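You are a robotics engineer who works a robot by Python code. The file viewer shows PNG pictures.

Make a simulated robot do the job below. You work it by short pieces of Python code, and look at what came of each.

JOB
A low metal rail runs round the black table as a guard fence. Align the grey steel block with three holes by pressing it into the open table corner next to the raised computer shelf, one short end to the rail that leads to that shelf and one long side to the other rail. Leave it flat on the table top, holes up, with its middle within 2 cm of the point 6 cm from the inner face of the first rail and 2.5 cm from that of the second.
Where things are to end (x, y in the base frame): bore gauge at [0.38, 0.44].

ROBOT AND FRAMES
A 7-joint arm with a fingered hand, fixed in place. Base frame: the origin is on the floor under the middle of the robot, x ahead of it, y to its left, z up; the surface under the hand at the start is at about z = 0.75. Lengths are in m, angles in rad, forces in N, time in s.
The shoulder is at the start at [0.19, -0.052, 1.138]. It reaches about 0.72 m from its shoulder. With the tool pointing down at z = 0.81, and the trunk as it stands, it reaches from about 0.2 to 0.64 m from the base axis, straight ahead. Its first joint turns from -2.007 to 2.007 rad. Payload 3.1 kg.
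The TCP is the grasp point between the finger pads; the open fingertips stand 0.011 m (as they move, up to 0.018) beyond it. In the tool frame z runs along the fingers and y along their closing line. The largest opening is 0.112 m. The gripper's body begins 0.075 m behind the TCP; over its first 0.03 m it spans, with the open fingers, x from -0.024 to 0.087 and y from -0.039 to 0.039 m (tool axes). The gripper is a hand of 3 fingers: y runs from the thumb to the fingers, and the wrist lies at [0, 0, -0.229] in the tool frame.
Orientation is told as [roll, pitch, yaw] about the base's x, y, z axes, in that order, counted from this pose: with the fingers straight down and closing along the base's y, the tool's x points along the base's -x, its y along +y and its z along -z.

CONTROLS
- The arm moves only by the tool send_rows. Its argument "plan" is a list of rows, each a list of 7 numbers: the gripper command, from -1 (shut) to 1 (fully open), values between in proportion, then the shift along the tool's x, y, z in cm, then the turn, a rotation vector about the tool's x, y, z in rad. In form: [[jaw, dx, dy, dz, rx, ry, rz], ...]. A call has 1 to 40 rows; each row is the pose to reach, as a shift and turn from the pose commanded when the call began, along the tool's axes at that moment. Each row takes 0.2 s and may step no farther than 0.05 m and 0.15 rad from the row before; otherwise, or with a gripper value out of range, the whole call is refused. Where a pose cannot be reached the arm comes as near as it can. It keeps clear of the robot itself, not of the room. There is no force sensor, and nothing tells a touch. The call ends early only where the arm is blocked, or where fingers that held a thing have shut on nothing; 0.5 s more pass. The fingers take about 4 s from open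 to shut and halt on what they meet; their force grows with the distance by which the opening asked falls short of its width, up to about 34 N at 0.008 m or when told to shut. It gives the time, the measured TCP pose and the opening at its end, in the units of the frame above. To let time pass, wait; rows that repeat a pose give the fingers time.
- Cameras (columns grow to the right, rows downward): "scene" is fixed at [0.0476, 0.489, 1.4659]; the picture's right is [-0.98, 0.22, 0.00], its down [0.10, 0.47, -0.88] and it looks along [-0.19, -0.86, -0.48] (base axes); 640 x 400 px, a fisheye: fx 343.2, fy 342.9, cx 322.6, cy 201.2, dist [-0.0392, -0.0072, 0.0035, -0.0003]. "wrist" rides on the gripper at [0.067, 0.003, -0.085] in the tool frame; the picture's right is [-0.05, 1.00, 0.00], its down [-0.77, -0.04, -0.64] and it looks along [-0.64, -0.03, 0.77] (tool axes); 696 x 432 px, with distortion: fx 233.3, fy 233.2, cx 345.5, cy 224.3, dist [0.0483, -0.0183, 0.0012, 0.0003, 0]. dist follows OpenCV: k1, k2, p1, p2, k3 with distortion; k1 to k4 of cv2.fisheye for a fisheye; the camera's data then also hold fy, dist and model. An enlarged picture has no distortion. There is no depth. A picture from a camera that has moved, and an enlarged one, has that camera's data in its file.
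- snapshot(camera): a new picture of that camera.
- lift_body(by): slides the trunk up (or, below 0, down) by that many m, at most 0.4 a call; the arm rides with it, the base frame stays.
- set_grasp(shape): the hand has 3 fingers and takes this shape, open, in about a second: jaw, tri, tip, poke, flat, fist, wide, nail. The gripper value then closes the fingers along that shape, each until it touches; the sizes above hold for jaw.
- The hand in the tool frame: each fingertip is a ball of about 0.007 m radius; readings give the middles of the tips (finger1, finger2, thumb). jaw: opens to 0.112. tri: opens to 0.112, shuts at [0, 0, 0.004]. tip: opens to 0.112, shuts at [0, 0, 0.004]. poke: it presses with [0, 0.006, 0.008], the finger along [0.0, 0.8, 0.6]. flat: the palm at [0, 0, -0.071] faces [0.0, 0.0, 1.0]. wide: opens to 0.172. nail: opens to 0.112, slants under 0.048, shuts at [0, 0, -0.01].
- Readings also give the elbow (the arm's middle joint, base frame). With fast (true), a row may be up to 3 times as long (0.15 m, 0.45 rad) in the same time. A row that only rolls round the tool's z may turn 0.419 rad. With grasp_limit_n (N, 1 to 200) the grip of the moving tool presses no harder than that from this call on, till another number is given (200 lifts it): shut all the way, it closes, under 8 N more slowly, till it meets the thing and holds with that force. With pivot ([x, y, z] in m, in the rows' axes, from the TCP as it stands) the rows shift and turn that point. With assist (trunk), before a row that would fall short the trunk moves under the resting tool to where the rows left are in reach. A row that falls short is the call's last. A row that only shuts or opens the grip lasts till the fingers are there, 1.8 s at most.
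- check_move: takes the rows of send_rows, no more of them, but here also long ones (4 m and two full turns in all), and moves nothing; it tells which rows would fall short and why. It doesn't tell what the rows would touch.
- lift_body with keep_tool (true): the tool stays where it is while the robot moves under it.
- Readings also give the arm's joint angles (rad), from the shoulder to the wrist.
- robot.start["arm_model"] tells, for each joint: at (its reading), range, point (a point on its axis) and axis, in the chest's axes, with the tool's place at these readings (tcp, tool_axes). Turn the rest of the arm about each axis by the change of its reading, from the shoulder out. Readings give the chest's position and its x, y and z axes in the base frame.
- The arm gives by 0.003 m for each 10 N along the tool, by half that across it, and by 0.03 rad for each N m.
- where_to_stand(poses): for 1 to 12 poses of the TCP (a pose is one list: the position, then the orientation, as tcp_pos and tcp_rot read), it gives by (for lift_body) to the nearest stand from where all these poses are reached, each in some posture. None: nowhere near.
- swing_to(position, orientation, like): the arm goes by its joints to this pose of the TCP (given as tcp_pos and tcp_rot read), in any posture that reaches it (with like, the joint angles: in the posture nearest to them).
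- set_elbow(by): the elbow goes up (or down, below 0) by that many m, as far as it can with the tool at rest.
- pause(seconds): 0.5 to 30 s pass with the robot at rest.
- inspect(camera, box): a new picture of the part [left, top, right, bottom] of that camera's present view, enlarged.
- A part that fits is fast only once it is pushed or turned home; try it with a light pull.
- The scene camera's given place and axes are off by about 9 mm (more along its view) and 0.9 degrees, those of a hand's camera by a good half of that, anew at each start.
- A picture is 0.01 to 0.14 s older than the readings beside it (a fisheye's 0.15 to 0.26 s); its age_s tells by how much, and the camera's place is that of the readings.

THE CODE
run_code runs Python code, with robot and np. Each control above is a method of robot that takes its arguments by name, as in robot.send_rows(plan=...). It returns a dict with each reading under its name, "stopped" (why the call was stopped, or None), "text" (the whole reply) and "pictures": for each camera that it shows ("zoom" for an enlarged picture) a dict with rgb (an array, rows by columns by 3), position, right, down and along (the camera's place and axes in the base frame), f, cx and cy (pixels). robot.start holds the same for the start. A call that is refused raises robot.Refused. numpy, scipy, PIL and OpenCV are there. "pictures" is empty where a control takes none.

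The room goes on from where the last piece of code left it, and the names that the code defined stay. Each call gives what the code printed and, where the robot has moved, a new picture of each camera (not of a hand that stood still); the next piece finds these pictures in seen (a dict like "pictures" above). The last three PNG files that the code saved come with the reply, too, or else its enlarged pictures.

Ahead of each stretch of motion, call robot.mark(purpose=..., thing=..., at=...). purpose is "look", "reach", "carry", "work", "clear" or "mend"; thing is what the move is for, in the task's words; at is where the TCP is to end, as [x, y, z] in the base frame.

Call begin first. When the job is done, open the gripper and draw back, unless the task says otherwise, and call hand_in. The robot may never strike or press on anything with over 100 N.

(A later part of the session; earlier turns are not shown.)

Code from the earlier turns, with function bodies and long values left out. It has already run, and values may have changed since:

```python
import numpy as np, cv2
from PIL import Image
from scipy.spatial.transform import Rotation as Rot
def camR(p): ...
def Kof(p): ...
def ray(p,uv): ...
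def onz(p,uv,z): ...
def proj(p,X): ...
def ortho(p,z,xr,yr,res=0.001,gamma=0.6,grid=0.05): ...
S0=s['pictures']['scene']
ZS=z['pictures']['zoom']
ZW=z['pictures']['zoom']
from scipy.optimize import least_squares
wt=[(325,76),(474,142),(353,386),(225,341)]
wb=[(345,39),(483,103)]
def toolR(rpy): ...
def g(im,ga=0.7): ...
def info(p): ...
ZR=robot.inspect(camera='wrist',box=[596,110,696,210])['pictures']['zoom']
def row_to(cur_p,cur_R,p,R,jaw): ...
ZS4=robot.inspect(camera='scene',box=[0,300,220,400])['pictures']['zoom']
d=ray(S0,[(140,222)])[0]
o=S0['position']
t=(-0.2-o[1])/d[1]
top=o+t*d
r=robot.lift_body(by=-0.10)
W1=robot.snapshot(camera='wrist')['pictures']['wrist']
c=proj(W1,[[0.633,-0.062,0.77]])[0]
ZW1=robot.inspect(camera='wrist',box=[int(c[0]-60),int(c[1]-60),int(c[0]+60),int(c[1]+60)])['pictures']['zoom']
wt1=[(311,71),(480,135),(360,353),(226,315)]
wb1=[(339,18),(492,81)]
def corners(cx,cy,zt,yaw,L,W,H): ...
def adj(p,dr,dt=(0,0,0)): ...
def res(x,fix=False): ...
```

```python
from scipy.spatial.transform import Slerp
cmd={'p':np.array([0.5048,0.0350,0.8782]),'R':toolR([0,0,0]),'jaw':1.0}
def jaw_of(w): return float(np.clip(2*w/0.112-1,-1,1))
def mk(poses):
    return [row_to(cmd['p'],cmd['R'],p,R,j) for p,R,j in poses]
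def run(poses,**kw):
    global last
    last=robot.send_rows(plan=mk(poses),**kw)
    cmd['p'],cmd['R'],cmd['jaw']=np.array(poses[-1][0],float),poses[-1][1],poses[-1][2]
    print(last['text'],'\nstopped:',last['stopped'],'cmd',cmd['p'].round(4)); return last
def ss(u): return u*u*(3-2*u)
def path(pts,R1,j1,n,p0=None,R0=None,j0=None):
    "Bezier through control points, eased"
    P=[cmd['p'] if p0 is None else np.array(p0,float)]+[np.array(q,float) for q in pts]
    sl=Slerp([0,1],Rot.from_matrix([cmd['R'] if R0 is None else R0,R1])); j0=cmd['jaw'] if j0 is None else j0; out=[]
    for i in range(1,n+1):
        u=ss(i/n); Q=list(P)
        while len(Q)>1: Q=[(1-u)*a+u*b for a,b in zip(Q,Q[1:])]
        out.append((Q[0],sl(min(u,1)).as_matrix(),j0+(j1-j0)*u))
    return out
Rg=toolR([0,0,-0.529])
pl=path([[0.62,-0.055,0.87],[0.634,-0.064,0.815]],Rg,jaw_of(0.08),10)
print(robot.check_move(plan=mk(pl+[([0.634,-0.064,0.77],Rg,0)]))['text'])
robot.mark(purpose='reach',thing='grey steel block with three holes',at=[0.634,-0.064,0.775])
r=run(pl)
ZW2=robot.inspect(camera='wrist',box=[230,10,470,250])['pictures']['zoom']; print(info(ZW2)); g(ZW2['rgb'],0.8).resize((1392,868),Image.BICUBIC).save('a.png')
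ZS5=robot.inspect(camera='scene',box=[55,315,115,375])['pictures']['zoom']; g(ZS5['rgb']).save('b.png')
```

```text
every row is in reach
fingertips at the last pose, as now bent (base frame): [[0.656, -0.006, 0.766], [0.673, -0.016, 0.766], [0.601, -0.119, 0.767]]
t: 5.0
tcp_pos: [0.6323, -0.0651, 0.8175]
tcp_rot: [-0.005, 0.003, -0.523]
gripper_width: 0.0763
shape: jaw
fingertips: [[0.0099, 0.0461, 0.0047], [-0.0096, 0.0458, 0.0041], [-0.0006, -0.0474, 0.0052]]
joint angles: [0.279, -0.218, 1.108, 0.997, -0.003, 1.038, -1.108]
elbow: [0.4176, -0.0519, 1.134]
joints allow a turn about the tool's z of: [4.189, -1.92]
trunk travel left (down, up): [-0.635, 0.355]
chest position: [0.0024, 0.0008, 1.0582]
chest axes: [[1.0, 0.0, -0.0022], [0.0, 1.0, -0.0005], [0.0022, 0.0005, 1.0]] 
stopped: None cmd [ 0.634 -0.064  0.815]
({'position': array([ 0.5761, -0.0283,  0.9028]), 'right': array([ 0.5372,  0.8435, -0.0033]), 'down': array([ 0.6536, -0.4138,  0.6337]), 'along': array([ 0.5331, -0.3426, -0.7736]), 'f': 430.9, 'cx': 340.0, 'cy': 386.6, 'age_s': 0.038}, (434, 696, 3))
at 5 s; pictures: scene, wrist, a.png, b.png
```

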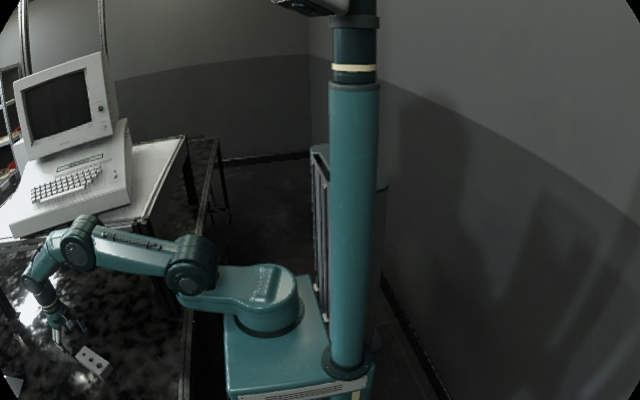

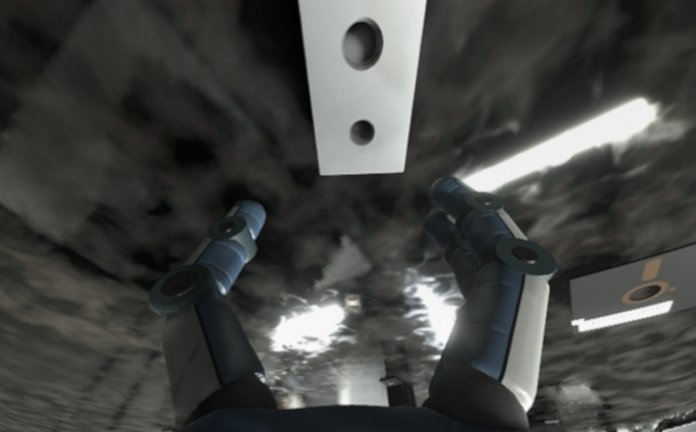

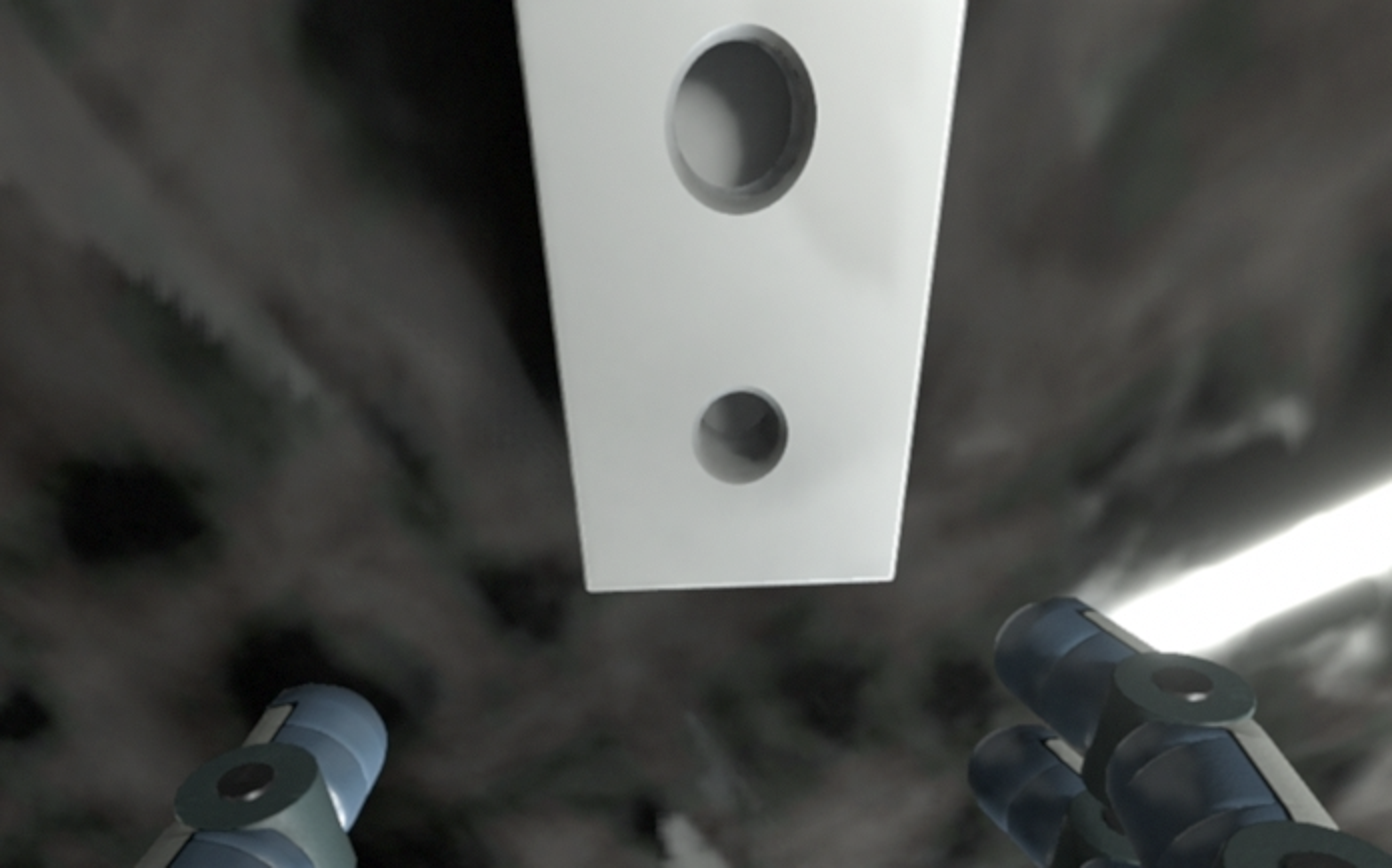

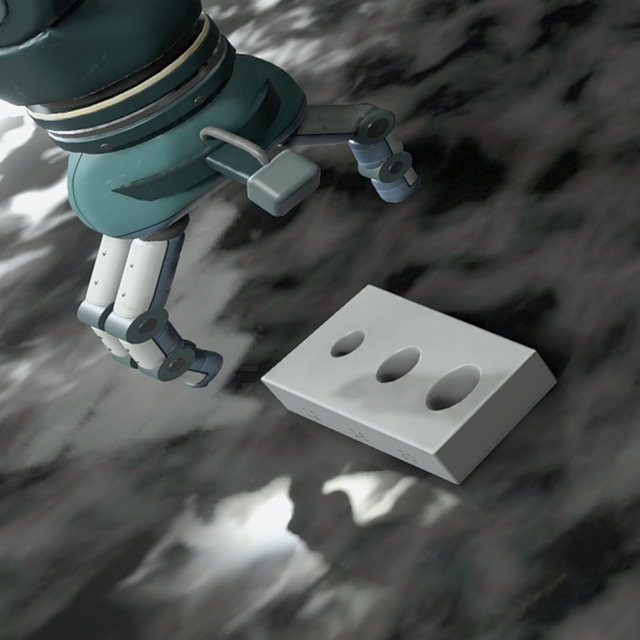

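```python
r2=r
def tipsw(r): return np.array(r['tcp_pos'])+np.array(r['fingertips'])@toolR(r['tcp_rot']).T
ZT=robot.inspect(camera='wrist',box=[200,120,520,320])['pictures']['zoom']
def drawtips(p,r,sc=2,ga=0.6):
    im=np.array(g(p['rgb'],ga).resize((p['rgb'].shape[1]*sc,p['rgb'].shape[0]*sc),Image.BICUBIC))
    for T in tipsw(r):
        v=T-p['position']; v/=np.linalg.norm(v); a=np.cross(v,[0,0,1.]); a/=np.linalg.norm(a); b=np.cross(v,a)
        pts=(proj(p,[T+0.007*(a*np.cos(t)+b*np.sin(t)) for t in np.linspace(0,6.28,40)])+.5)*sc-.5
        cv2.polylines(im,[pts.astype(np.int32)],True,(255,0,0),1)
    return im
Image.fromarray(drawtips(ZT,r2)).save('a.png'); Image.fromarray(drawtips(ZS5,r2)).save('b.png')
for zt in (0.771,0.775,0.778,0.781):
    P=onz(ZW2,np.array([(894,580),(587,592),(966,0),(515,0),(741,122)])/2,zt); print(zt,np.linalg.norm(P[0]-P[1]).round(4),P[4].round(4),((P[0]+P[1])/2).round(4),np.arctan2(*(P[0]-P[2])[[1,0]]).round(4),np.arctan2(*(P[1]-P[3])[[1,0]]).round(4))
```

```text
0.771 0.0515 [ 0.5842 -0.0252  0.771 ] [ 0.638  -0.0564  0.771 ] -0.5235 -0.5252
0.775 0.0499 [ 0.584  -0.0253  0.775 ] [ 0.6362 -0.0555  0.775 ] -0.5235 -0.5252
0.778 0.0487 [ 0.5838 -0.0253  0.778 ] [ 0.6347 -0.0549  0.778 ] -0.5235 -0.5252
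0.781 0.0476 [ 0.5836 -0.0254  0.781 ] [ 0.6333 -0.0543  0.781 ] -0.5235 -0.5252
at 5 s; pictures: a.png, b.png
```

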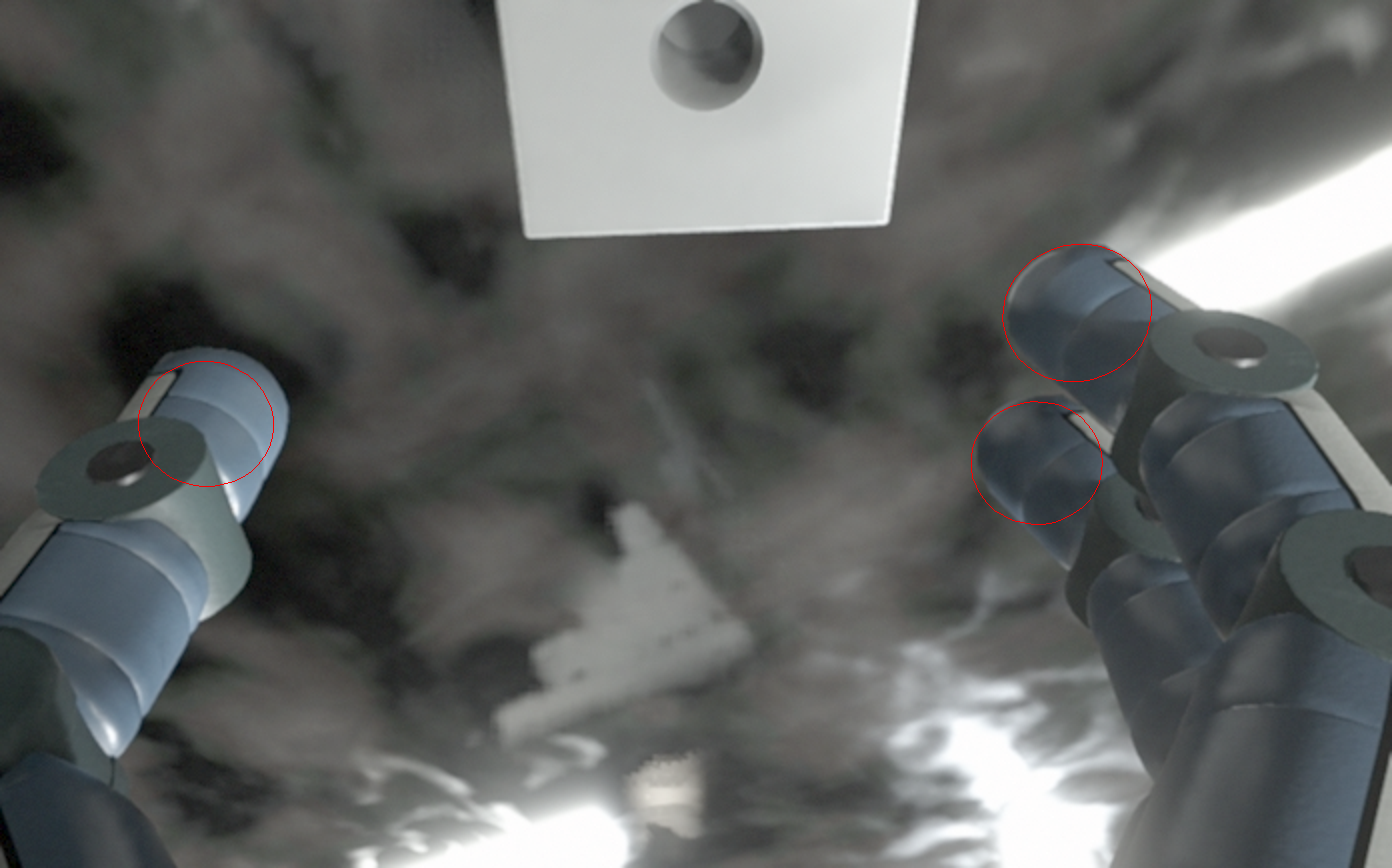

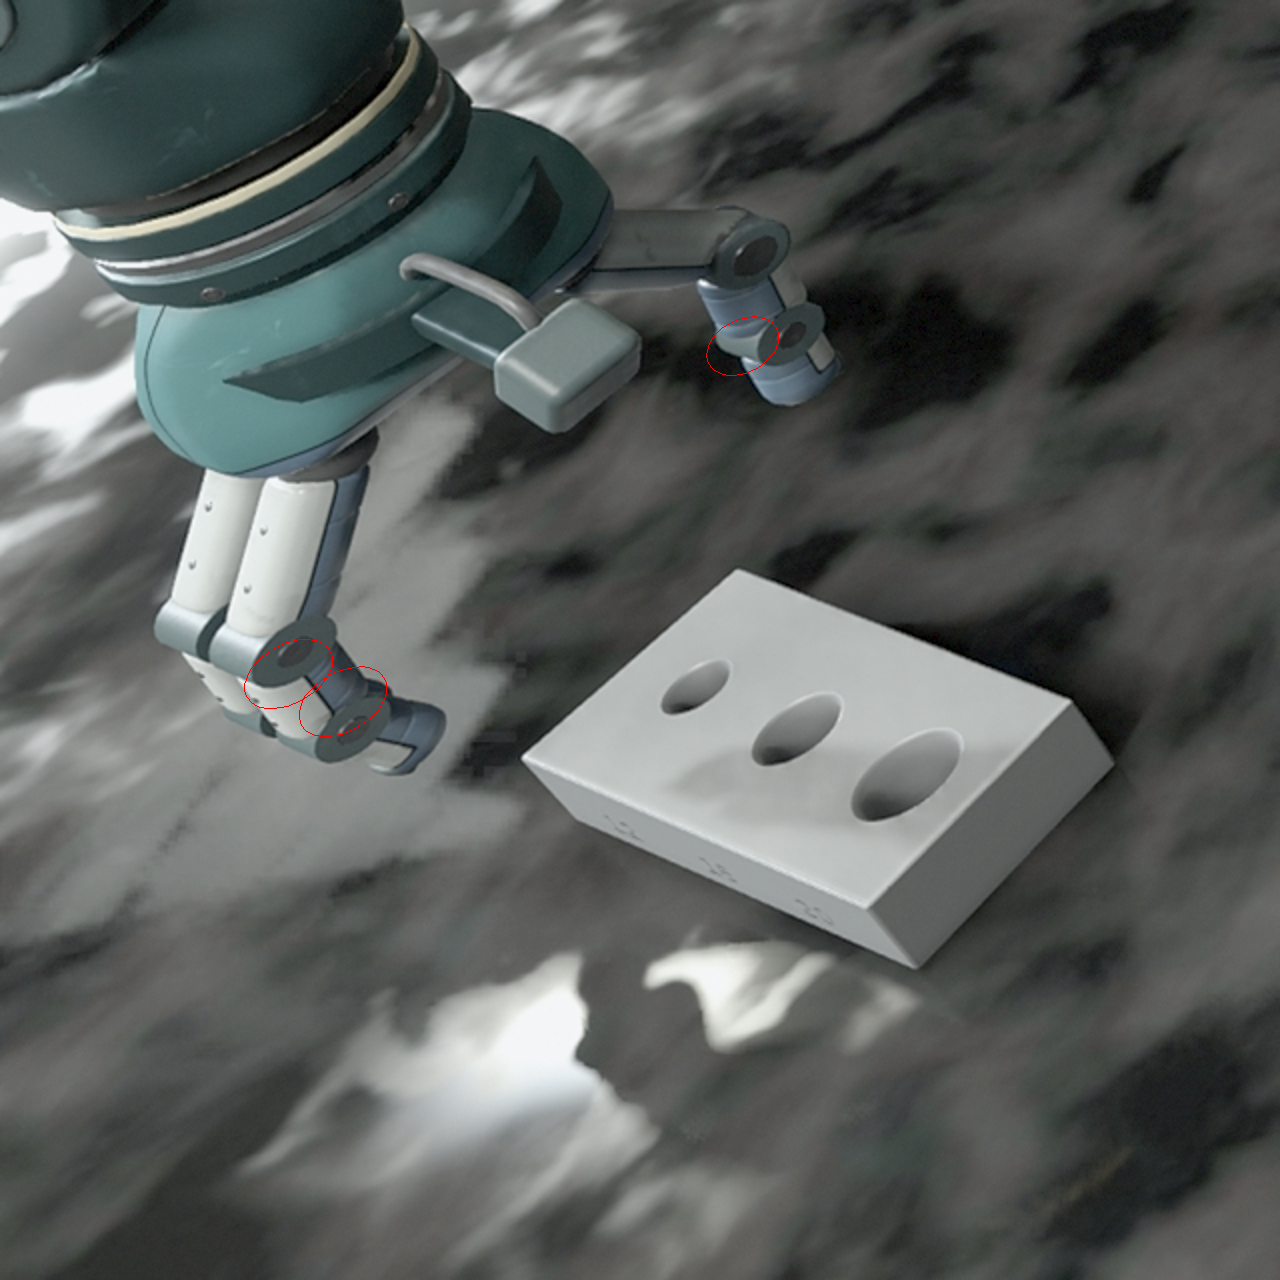

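```python
st2=np.array([(1071,699),(869,906),(522,759),(738,569)])/2
Q=onz(ZS5,st2,0.775); print('scene now',Q.mean(0).round(4),' before [0.6146 -0.0515]', np.arctan2(*(Q[3]-Q[0]+Q[2]-Q[1])[[1,0]]))
ZS6=robot.inspect(camera='scene',box=[55,315,115,375])['pictures']['zoom']; g(ZS6['rgb']).save('b.png')
ZW3=robot.inspect(camera='wrist',box=[230,10,470,250])['pictures']['zoom']; g(ZW3['rgb'],0.8).resize((1392,868),Image.BICUBIC).save('a.png')
ZS7=robot.inspect(camera='scene',box=[0,260,224,400])['pictures']['zoom']
Image.fromarray(ortho(ZS7,0.75,(0.2,1.0),(-0.4,0.6))).save('c.png')
```

```text
scene now [ 0.5659 -0.017   0.775 ]  before [0.6146 -0.0515] -0.5077491003239095
at 5 s; pictures: b.png, a.png, c.png
```

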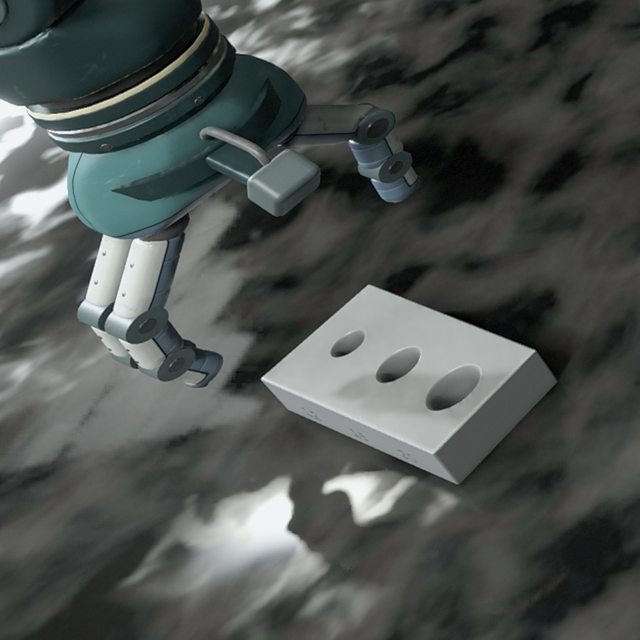

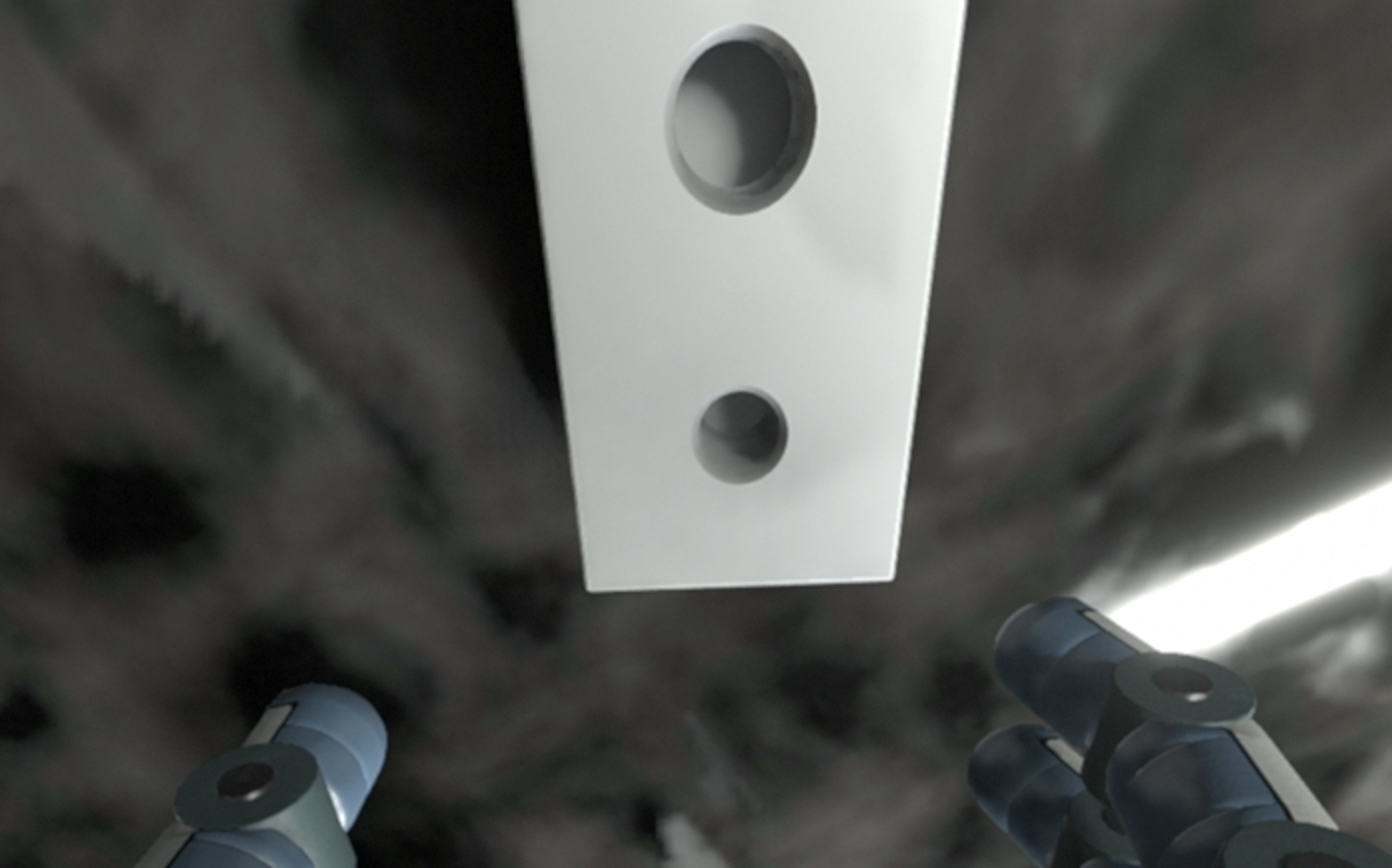

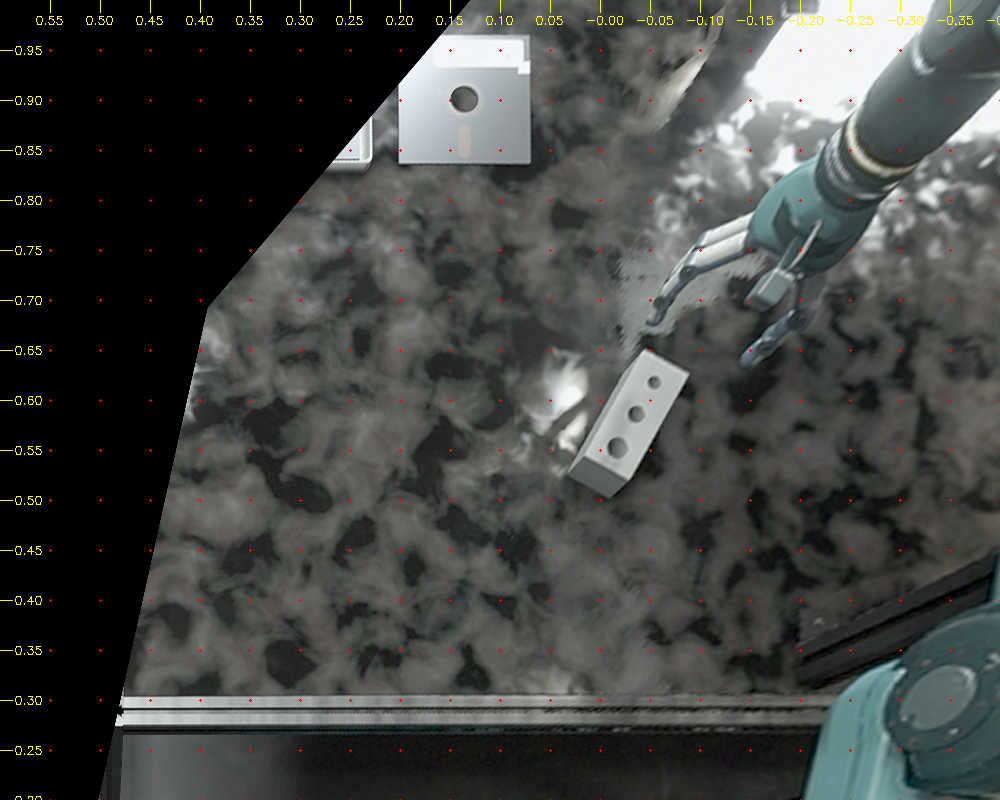

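```python
robot.mark(purpose='reach',thing='grey steel block with three holes',at=[0.585,-0.026,0.770])
r=run(path([[0.590,-0.027,0.818],[0.586,-0.0252,0.80],[0.586,-0.0252,0.7685]],Rg,cmd['jaw'],9))
ZW4=robot.inspect(camera='wrist',box=[200,0,500,310])['pictures']['zoom']; print(info(ZW4)); Image.fromarray(drawtips(ZW4,r,ga=0.8)).save('a.png')
ZS6=robot.inspect(camera='scene',box=[60,325,120,385])['pictures']['zoom']; g(ZS6['rgb']).save('b.png')
```

```text
t: 7.1
tcp_pos: [0.5839, -0.0279, 0.7694]
tcp_rot: [-0.003, -0.001, -0.529]
gripper_width: 0.0763
shape: jaw
fingertips: [[0.0099, 0.0461, 0.0047], [-0.0096, 0.0458, 0.0041], [-0.0006, -0.0474, 0.0052]]
joint angles: [0.309, -0.346, 1.019, 1.429, -0.002, 0.691, -1.004]
elbow: [0.4114, -0.0362, 1.1517]
joints allow a turn about the tool's z of: [4.189, -2.094]
trunk travel left (down, up): [-0.635, 0.355]
chest position: [0.0024, 0.001, 1.0582]
chest axes: [[1.0, 0.0, -0.0022], [0.0, 1.0, -0.0007], [0.0022, 0.0007, 1.0]] 
stopped: None cmd [ 0.586  -0.0252  0.7685]
({'position': array([0.5279, 0.0082, 0.856 ]), 'right': array([ 0.543 ,  0.8398, -0.0032]), 'down': array([ 0.6485, -0.4168,  0.637 ]), 'along': array([ 0.5336, -0.3479, -0.7709]), 'f': 333.2, 'cx': 341.8, 'cy': 312.5, 'age_s': 0.026}, (434, 696, 3))
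at 7 s; pictures: scene, wrist, a.png, b.png
```

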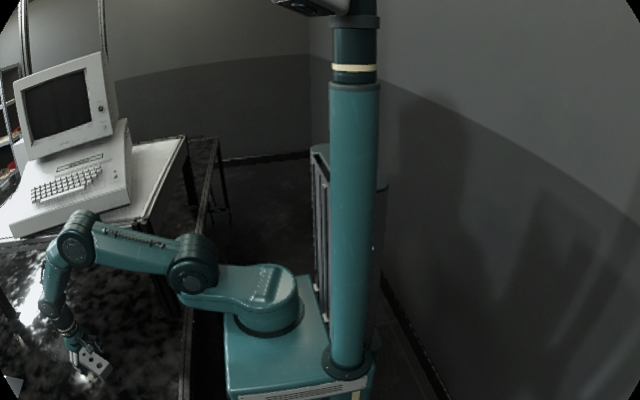

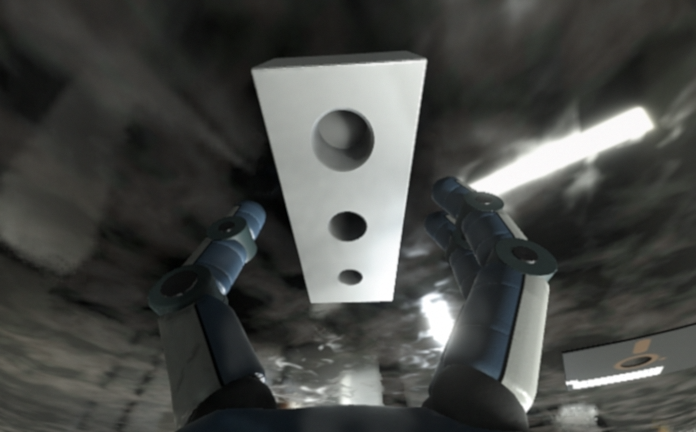

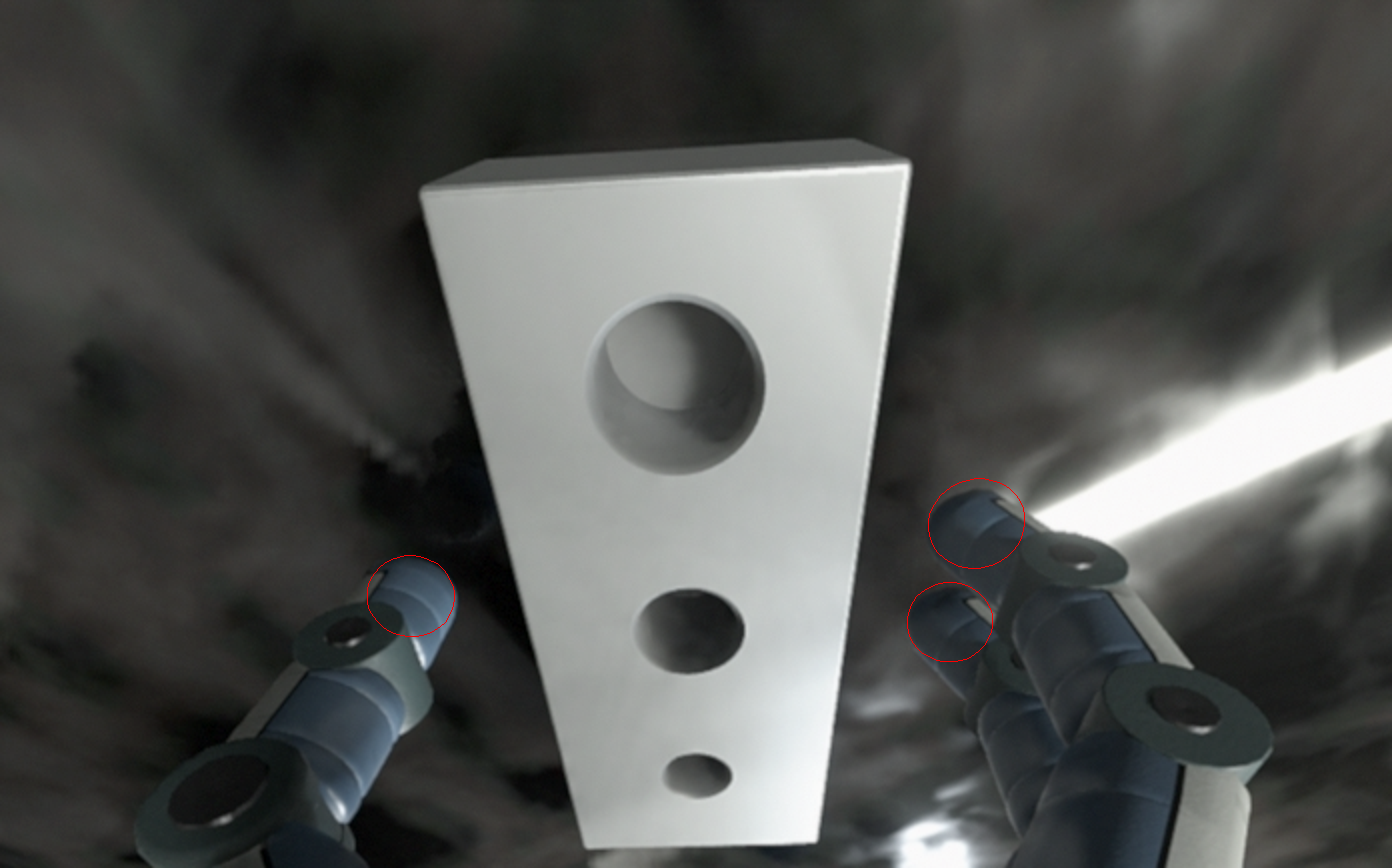

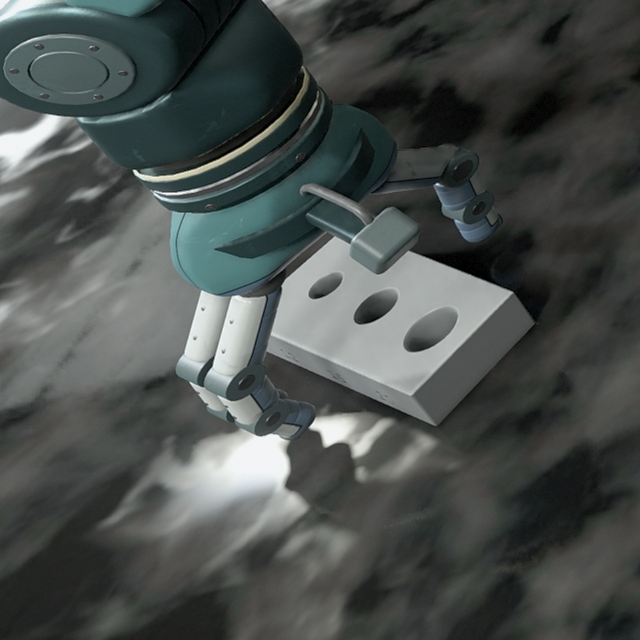

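```python
r4=r
uv4=(np.array([(418,188),(912,160),(818,843),(584,850),(485,159),(856,138)])+.5)/2-.5
def fitblock(p,uv,idx,x0):
    def rs(x):
        C=corners(0,0,0,0,0.12,0.05,0.028)[idx]@Rot.from_euler('xyz',x[3:6]).as_matrix().T+x[:3]
        return (proj(p,C)-uv).ravel()
    f=least_squares(rs,x0); print(f.x.round(4),'res',np.abs(f.fun).max().round(2)); return f.x
b4=fitblock(ZW4,uv4,[0,1,2,3,4,5],[0.584,-0.025,0.775,0,0,-0.52])
r=run([(cmd['p'],cmd['R'],-1.0)]*2)
ZW5=robot.inspect(camera='wrist',box=[200,0,500,310])['pictures']['zoom']; print(info(ZW5)); Image.fromarray(drawtips(ZW5,r,ga=0.8)).save('a.png')
ZS6=robot.inspect(camera='scene',box=[60,325,120,385])['pictures']['zoom']; g(ZS6['rgb']).save('b.png')
```

```text
[ 0.5848 -0.0282  0.7755  0.0012 -0.0059 -0.5265] res 1.18
t: 9.5
tcp_pos: [0.5837, -0.0281, 0.7691]
tcp_rot: [-0.001, -0.001, -0.529]
gripper_width: 0.044
shape: jaw
fingertips: [[0.01, 0.0293, 0.0041], [-0.0101, 0.0292, 0.0044], [0.0006, -0.0273, 0.0023]]
joint angles: [0.309, -0.346, 1.019, 1.431, 0.0, 0.689, -1.007]
elbow: [0.4123, -0.0347, 1.1504]
joints allow a turn about the tool's z of: [4.189, -2.094]
trunk travel left (down, up): [-0.635, 0.355]
chest position: [0.0024, 0.0008, 1.0582]
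chest axes: [[1.0, -0.0001, -0.0022], [0.0001, 1.0, -0.0006], [0.0022, 0.0006, 1.0]] 
stopped: None cmd [ 0.586  -0.0252  0.7685]
({'position': array([0.5276, 0.0078, 0.8557]), 'right': array([ 0.5427,  0.84  , -0.0019]), 'down': array([ 0.6483, -0.4174,  0.6368]), 'along': array([ 0.5341, -0.3468, -0.7711]), 'f': 333.2, 'cx': 341.8, 'cy': 312.5, 'age_s': 0.036}, (434, 696, 3))
at 10 s; pictures: scene, wrist, a.png, b.png
```

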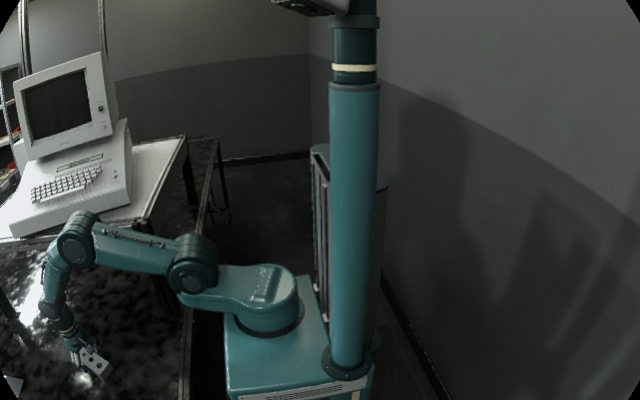

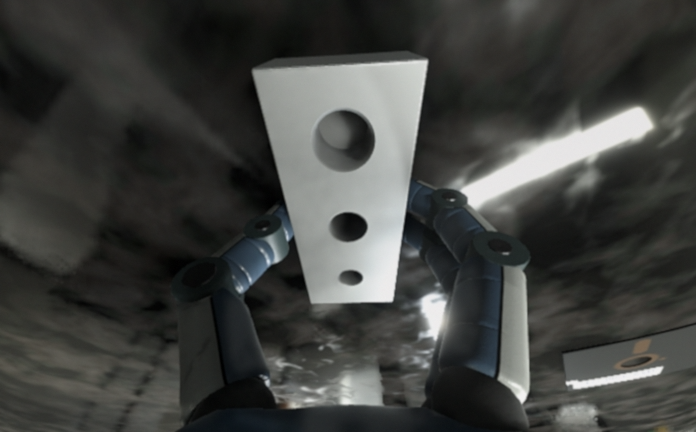

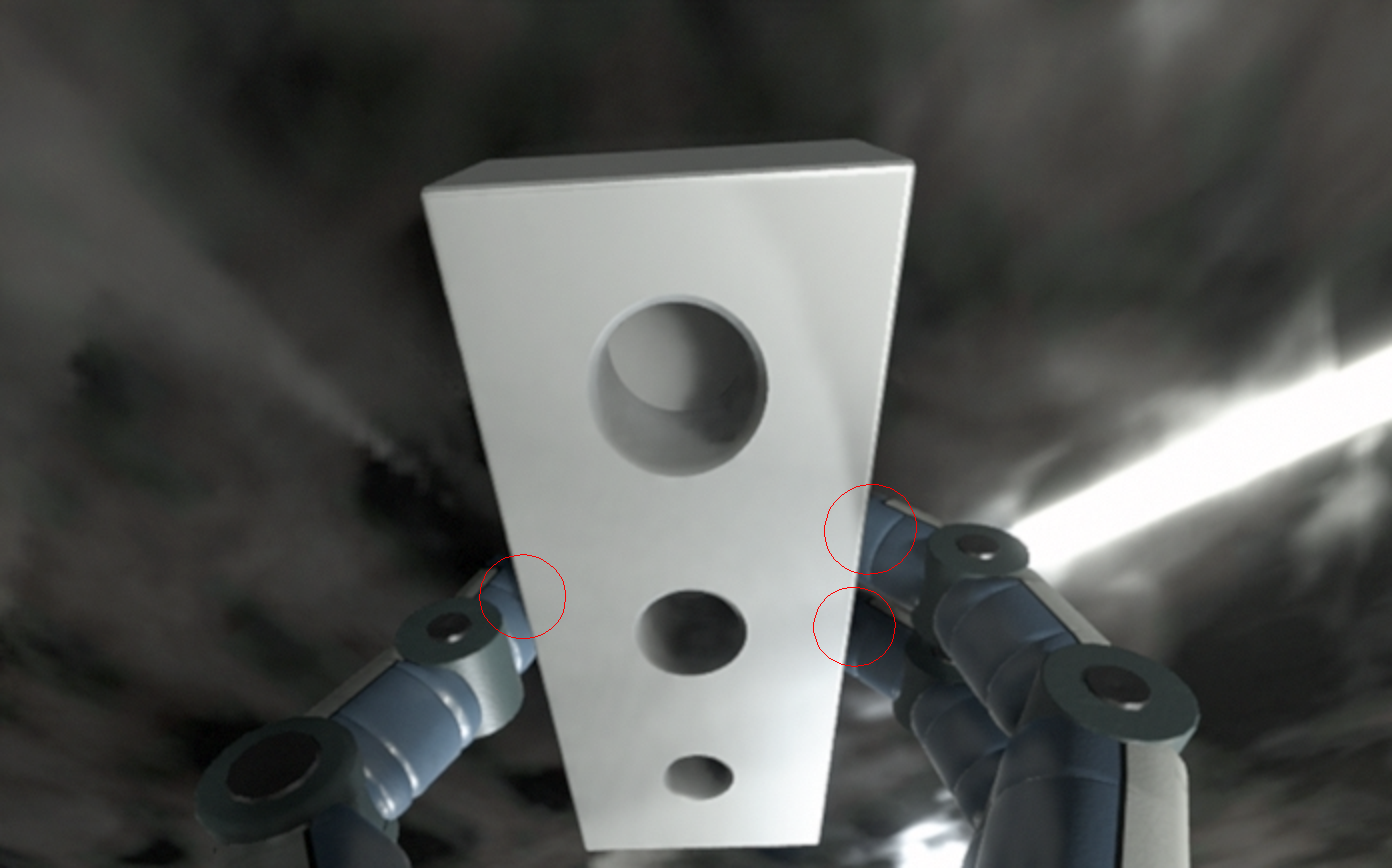

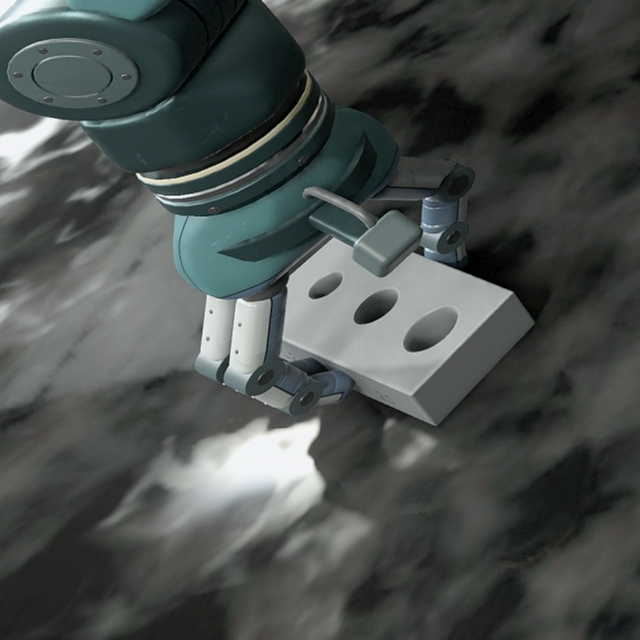

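```python
r5=r
robot.mark(purpose='carry',thing='grey steel block with three holes',at=[0.405,0.415,0.769])
r=run(path([[0.586,-0.0252,0.7985]],Rg,-1.0,6))
ZW6=robot.inspect(camera='wrist',box=[200,0,500,310])['pictures']['zoom']; print(info(ZW6)); Image.fromarray(drawtips(ZW6,r,ga=0.8)).save('a.png')
ZS6=robot.inspect(camera='scene',box=[60,325,120,385])['pictures']['zoom']; g(ZS6['rgb']).save('b.png')
```

```text
t: 11.0
tcp_pos: [0.5861, -0.0267, 0.8012]
tcp_rot: [-0.003, -0.001, -0.529]
gripper_width: 0.0439
shape: jaw
fingertips: [[0.01, 0.0293, 0.0041], [-0.0101, 0.0292, 0.0044], [0.0006, -0.0273, 0.0023]]
joint angles: [0.309, -0.351, 0.927, 1.457, -0.002, 0.756, -1.002]
elbow: [0.4016, -0.0319, 1.174]
joints allow a turn about the tool's z of: [4.189, -2.094]
trunk travel left (down, up): [-0.635, 0.355]
chest position: [0.0039, 0.001, 1.0587]
chest axes: [[1.0, 0.0, -0.0036], [0.0, 1.0, -0.0007], [0.0036, 0.0007, 1.0]] 
stopped: None cmd [ 0.586  -0.0252  0.7985]
({'position': array([0.5282, 0.0104, 0.8851]), 'right': array([ 0.5435,  0.8394, -0.0033]), 'down': array([ 0.6484, -0.4173,  0.6367]), 'along': array([ 0.5331, -0.3482, -0.7711]), 'f': 333.2, 'cx': 341.8, 'cy': 312.5, 'age_s': 0.041}, (434, 696, 3))
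at 11 s; pictures: scene, wrist, a.png, b.png
```

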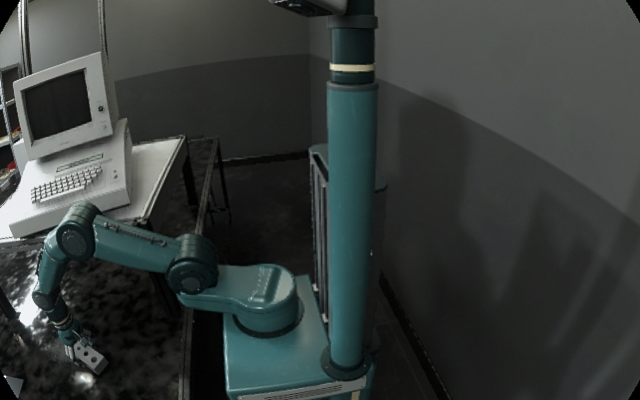

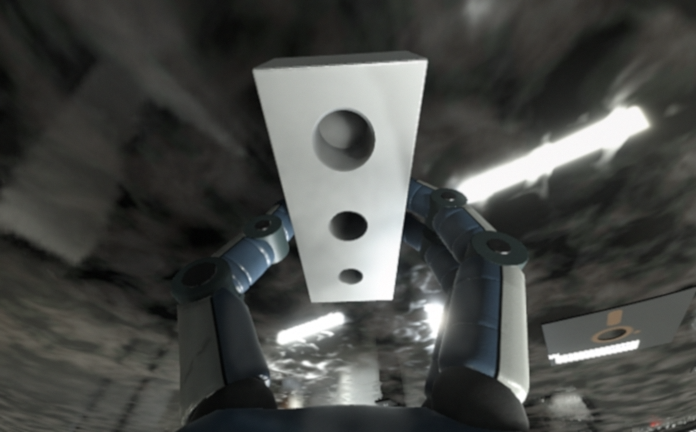

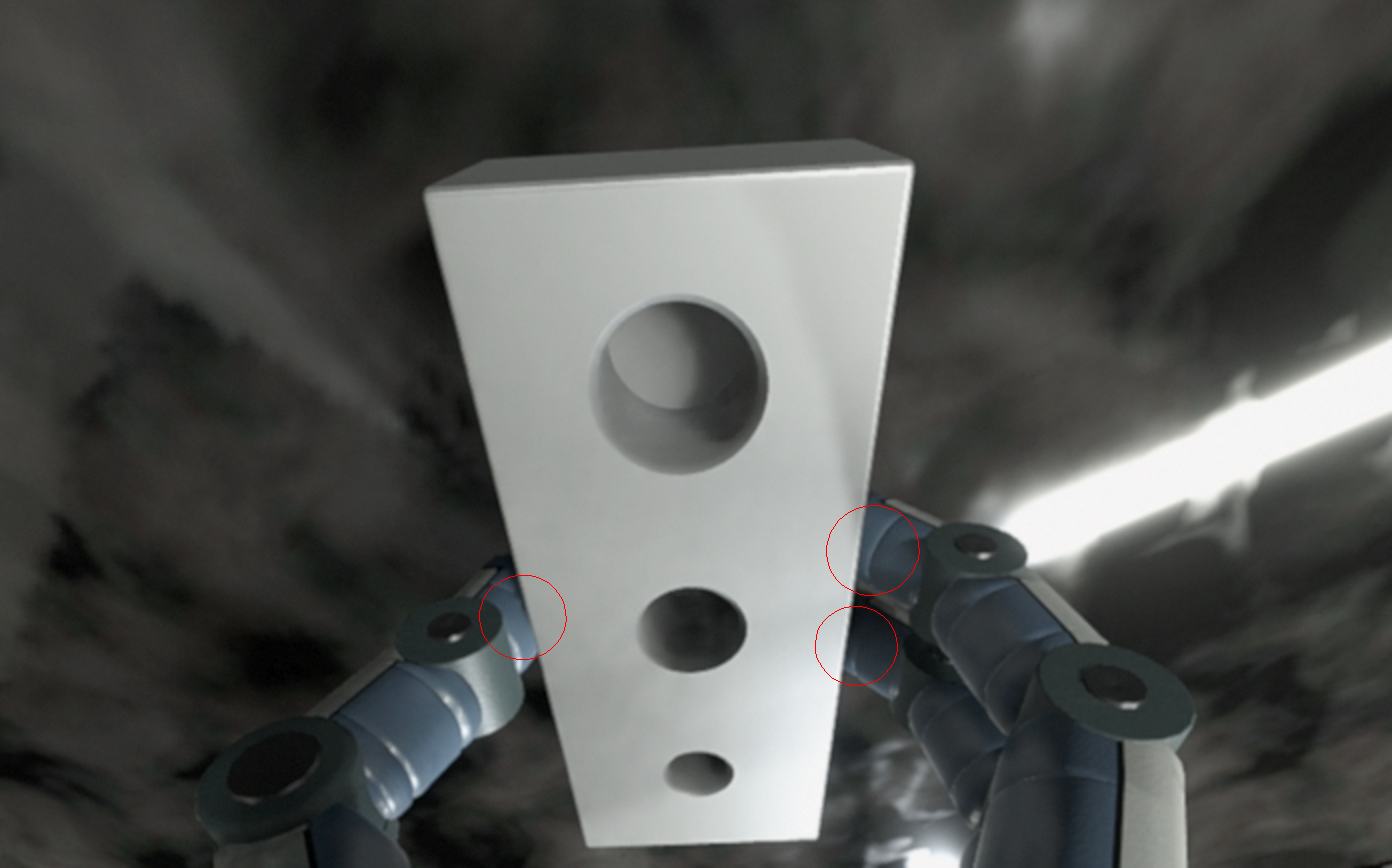

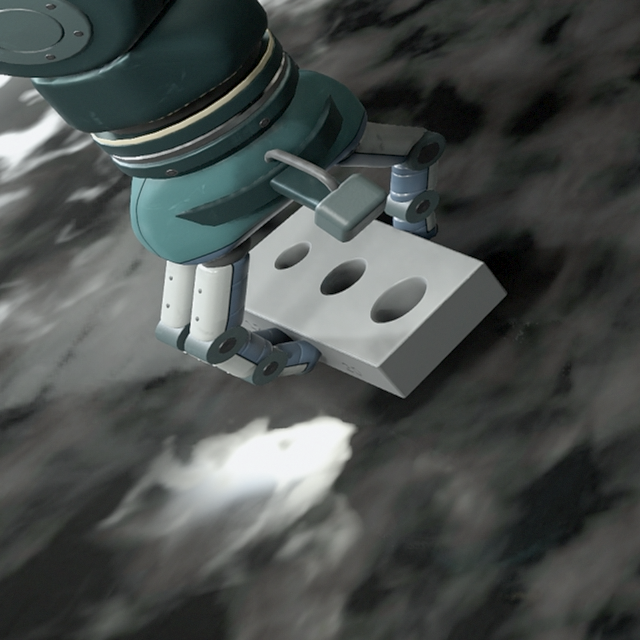

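```python
Rp=toolR([0,0,-0.002])
pl=path([[0.53,0.11,0.812],[0.42,0.37,0.812],[0.402,0.419,0.782]],Rp,-1.0,24)
print(robot.check_move(plan=mk(pl+[([0.402,0.419,0.768],Rp,-1),([0.375,0.445,0.768],Rp,-1)]))['text'])
print(np.max([np.linalg.norm(a[0]-b[0]) for a,b in zip(pl,pl[1:])]))
chk=robot.check_move(plan=mk(pl))['text']
if chk.startswith('every row'):
    robot.mark(purpose='carry',thing='grey steel block with three holes',at=[0.40,0.42,0.769])
    r=run(pl)
    ZW7=robot.inspect(camera='wrist',box=[200,0,500,310])['pictures']['zoom']; print(info(ZW7)); Image.fromarray(drawtips(ZW7,r,ga=0.8)).save('a.png')
    ZS7=robot.inspect(camera='scene',box=[0,300,220,400])['pictures']['zoom']; g(ZS7['rgb']).save('b.png')
```

```text
every row is in reach
fingertips at the last pose, as now bent (base frame): [[0.364, 0.473, 0.765], [0.384, 0.473, 0.765], [0.374, 0.416, 0.766]]
0.03620192530357388
t: 16.9
tcp_pos: [0.4024, 0.4174, 0.7829]
tcp_rot: [0.004, 0.005, -0.006]
gripper_width: 0.0439
shape: jaw
fingertips: [[0.0101, 0.0287, 0.0047], [-0.0101, 0.0292, 0.0044], [0.0006, -0.0273, 0.0023]]
joint angles: [-0.457, -0.565, 1.061, 1.257, 0.005, 0.819, -0.546]
elbow: [0.2997, 0.2499, 1.1434]
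joints allow a turn about the tool's z of: [3.665, -2.443]
trunk travel left (down, up): [-0.635, 0.355]
chest position: [0.0029, 0.0048, 1.0586]
chest axes: [[1.0, 0.0, -0.0024], [0.0, 1.0, -0.0043], [0.0024, 0.0043, 1.0]] 
stopped: None cmd [0.402 0.419 0.782]
({'position': array([0.3353, 0.4218, 0.8689]), 'right': array([0.0512, 0.9987, 0.0025]), 'down': array([ 0.7726, -0.0413,  0.6335]), 'along': array([ 0.6328, -0.0306, -0.7738]), 'f': 333.2, 'cx': 341.8, 'cy': 312.5, 'age_s': 0.047}, (434, 696, 3))
at 17 s; pictures: scene, wrist, a.png, b.png
```

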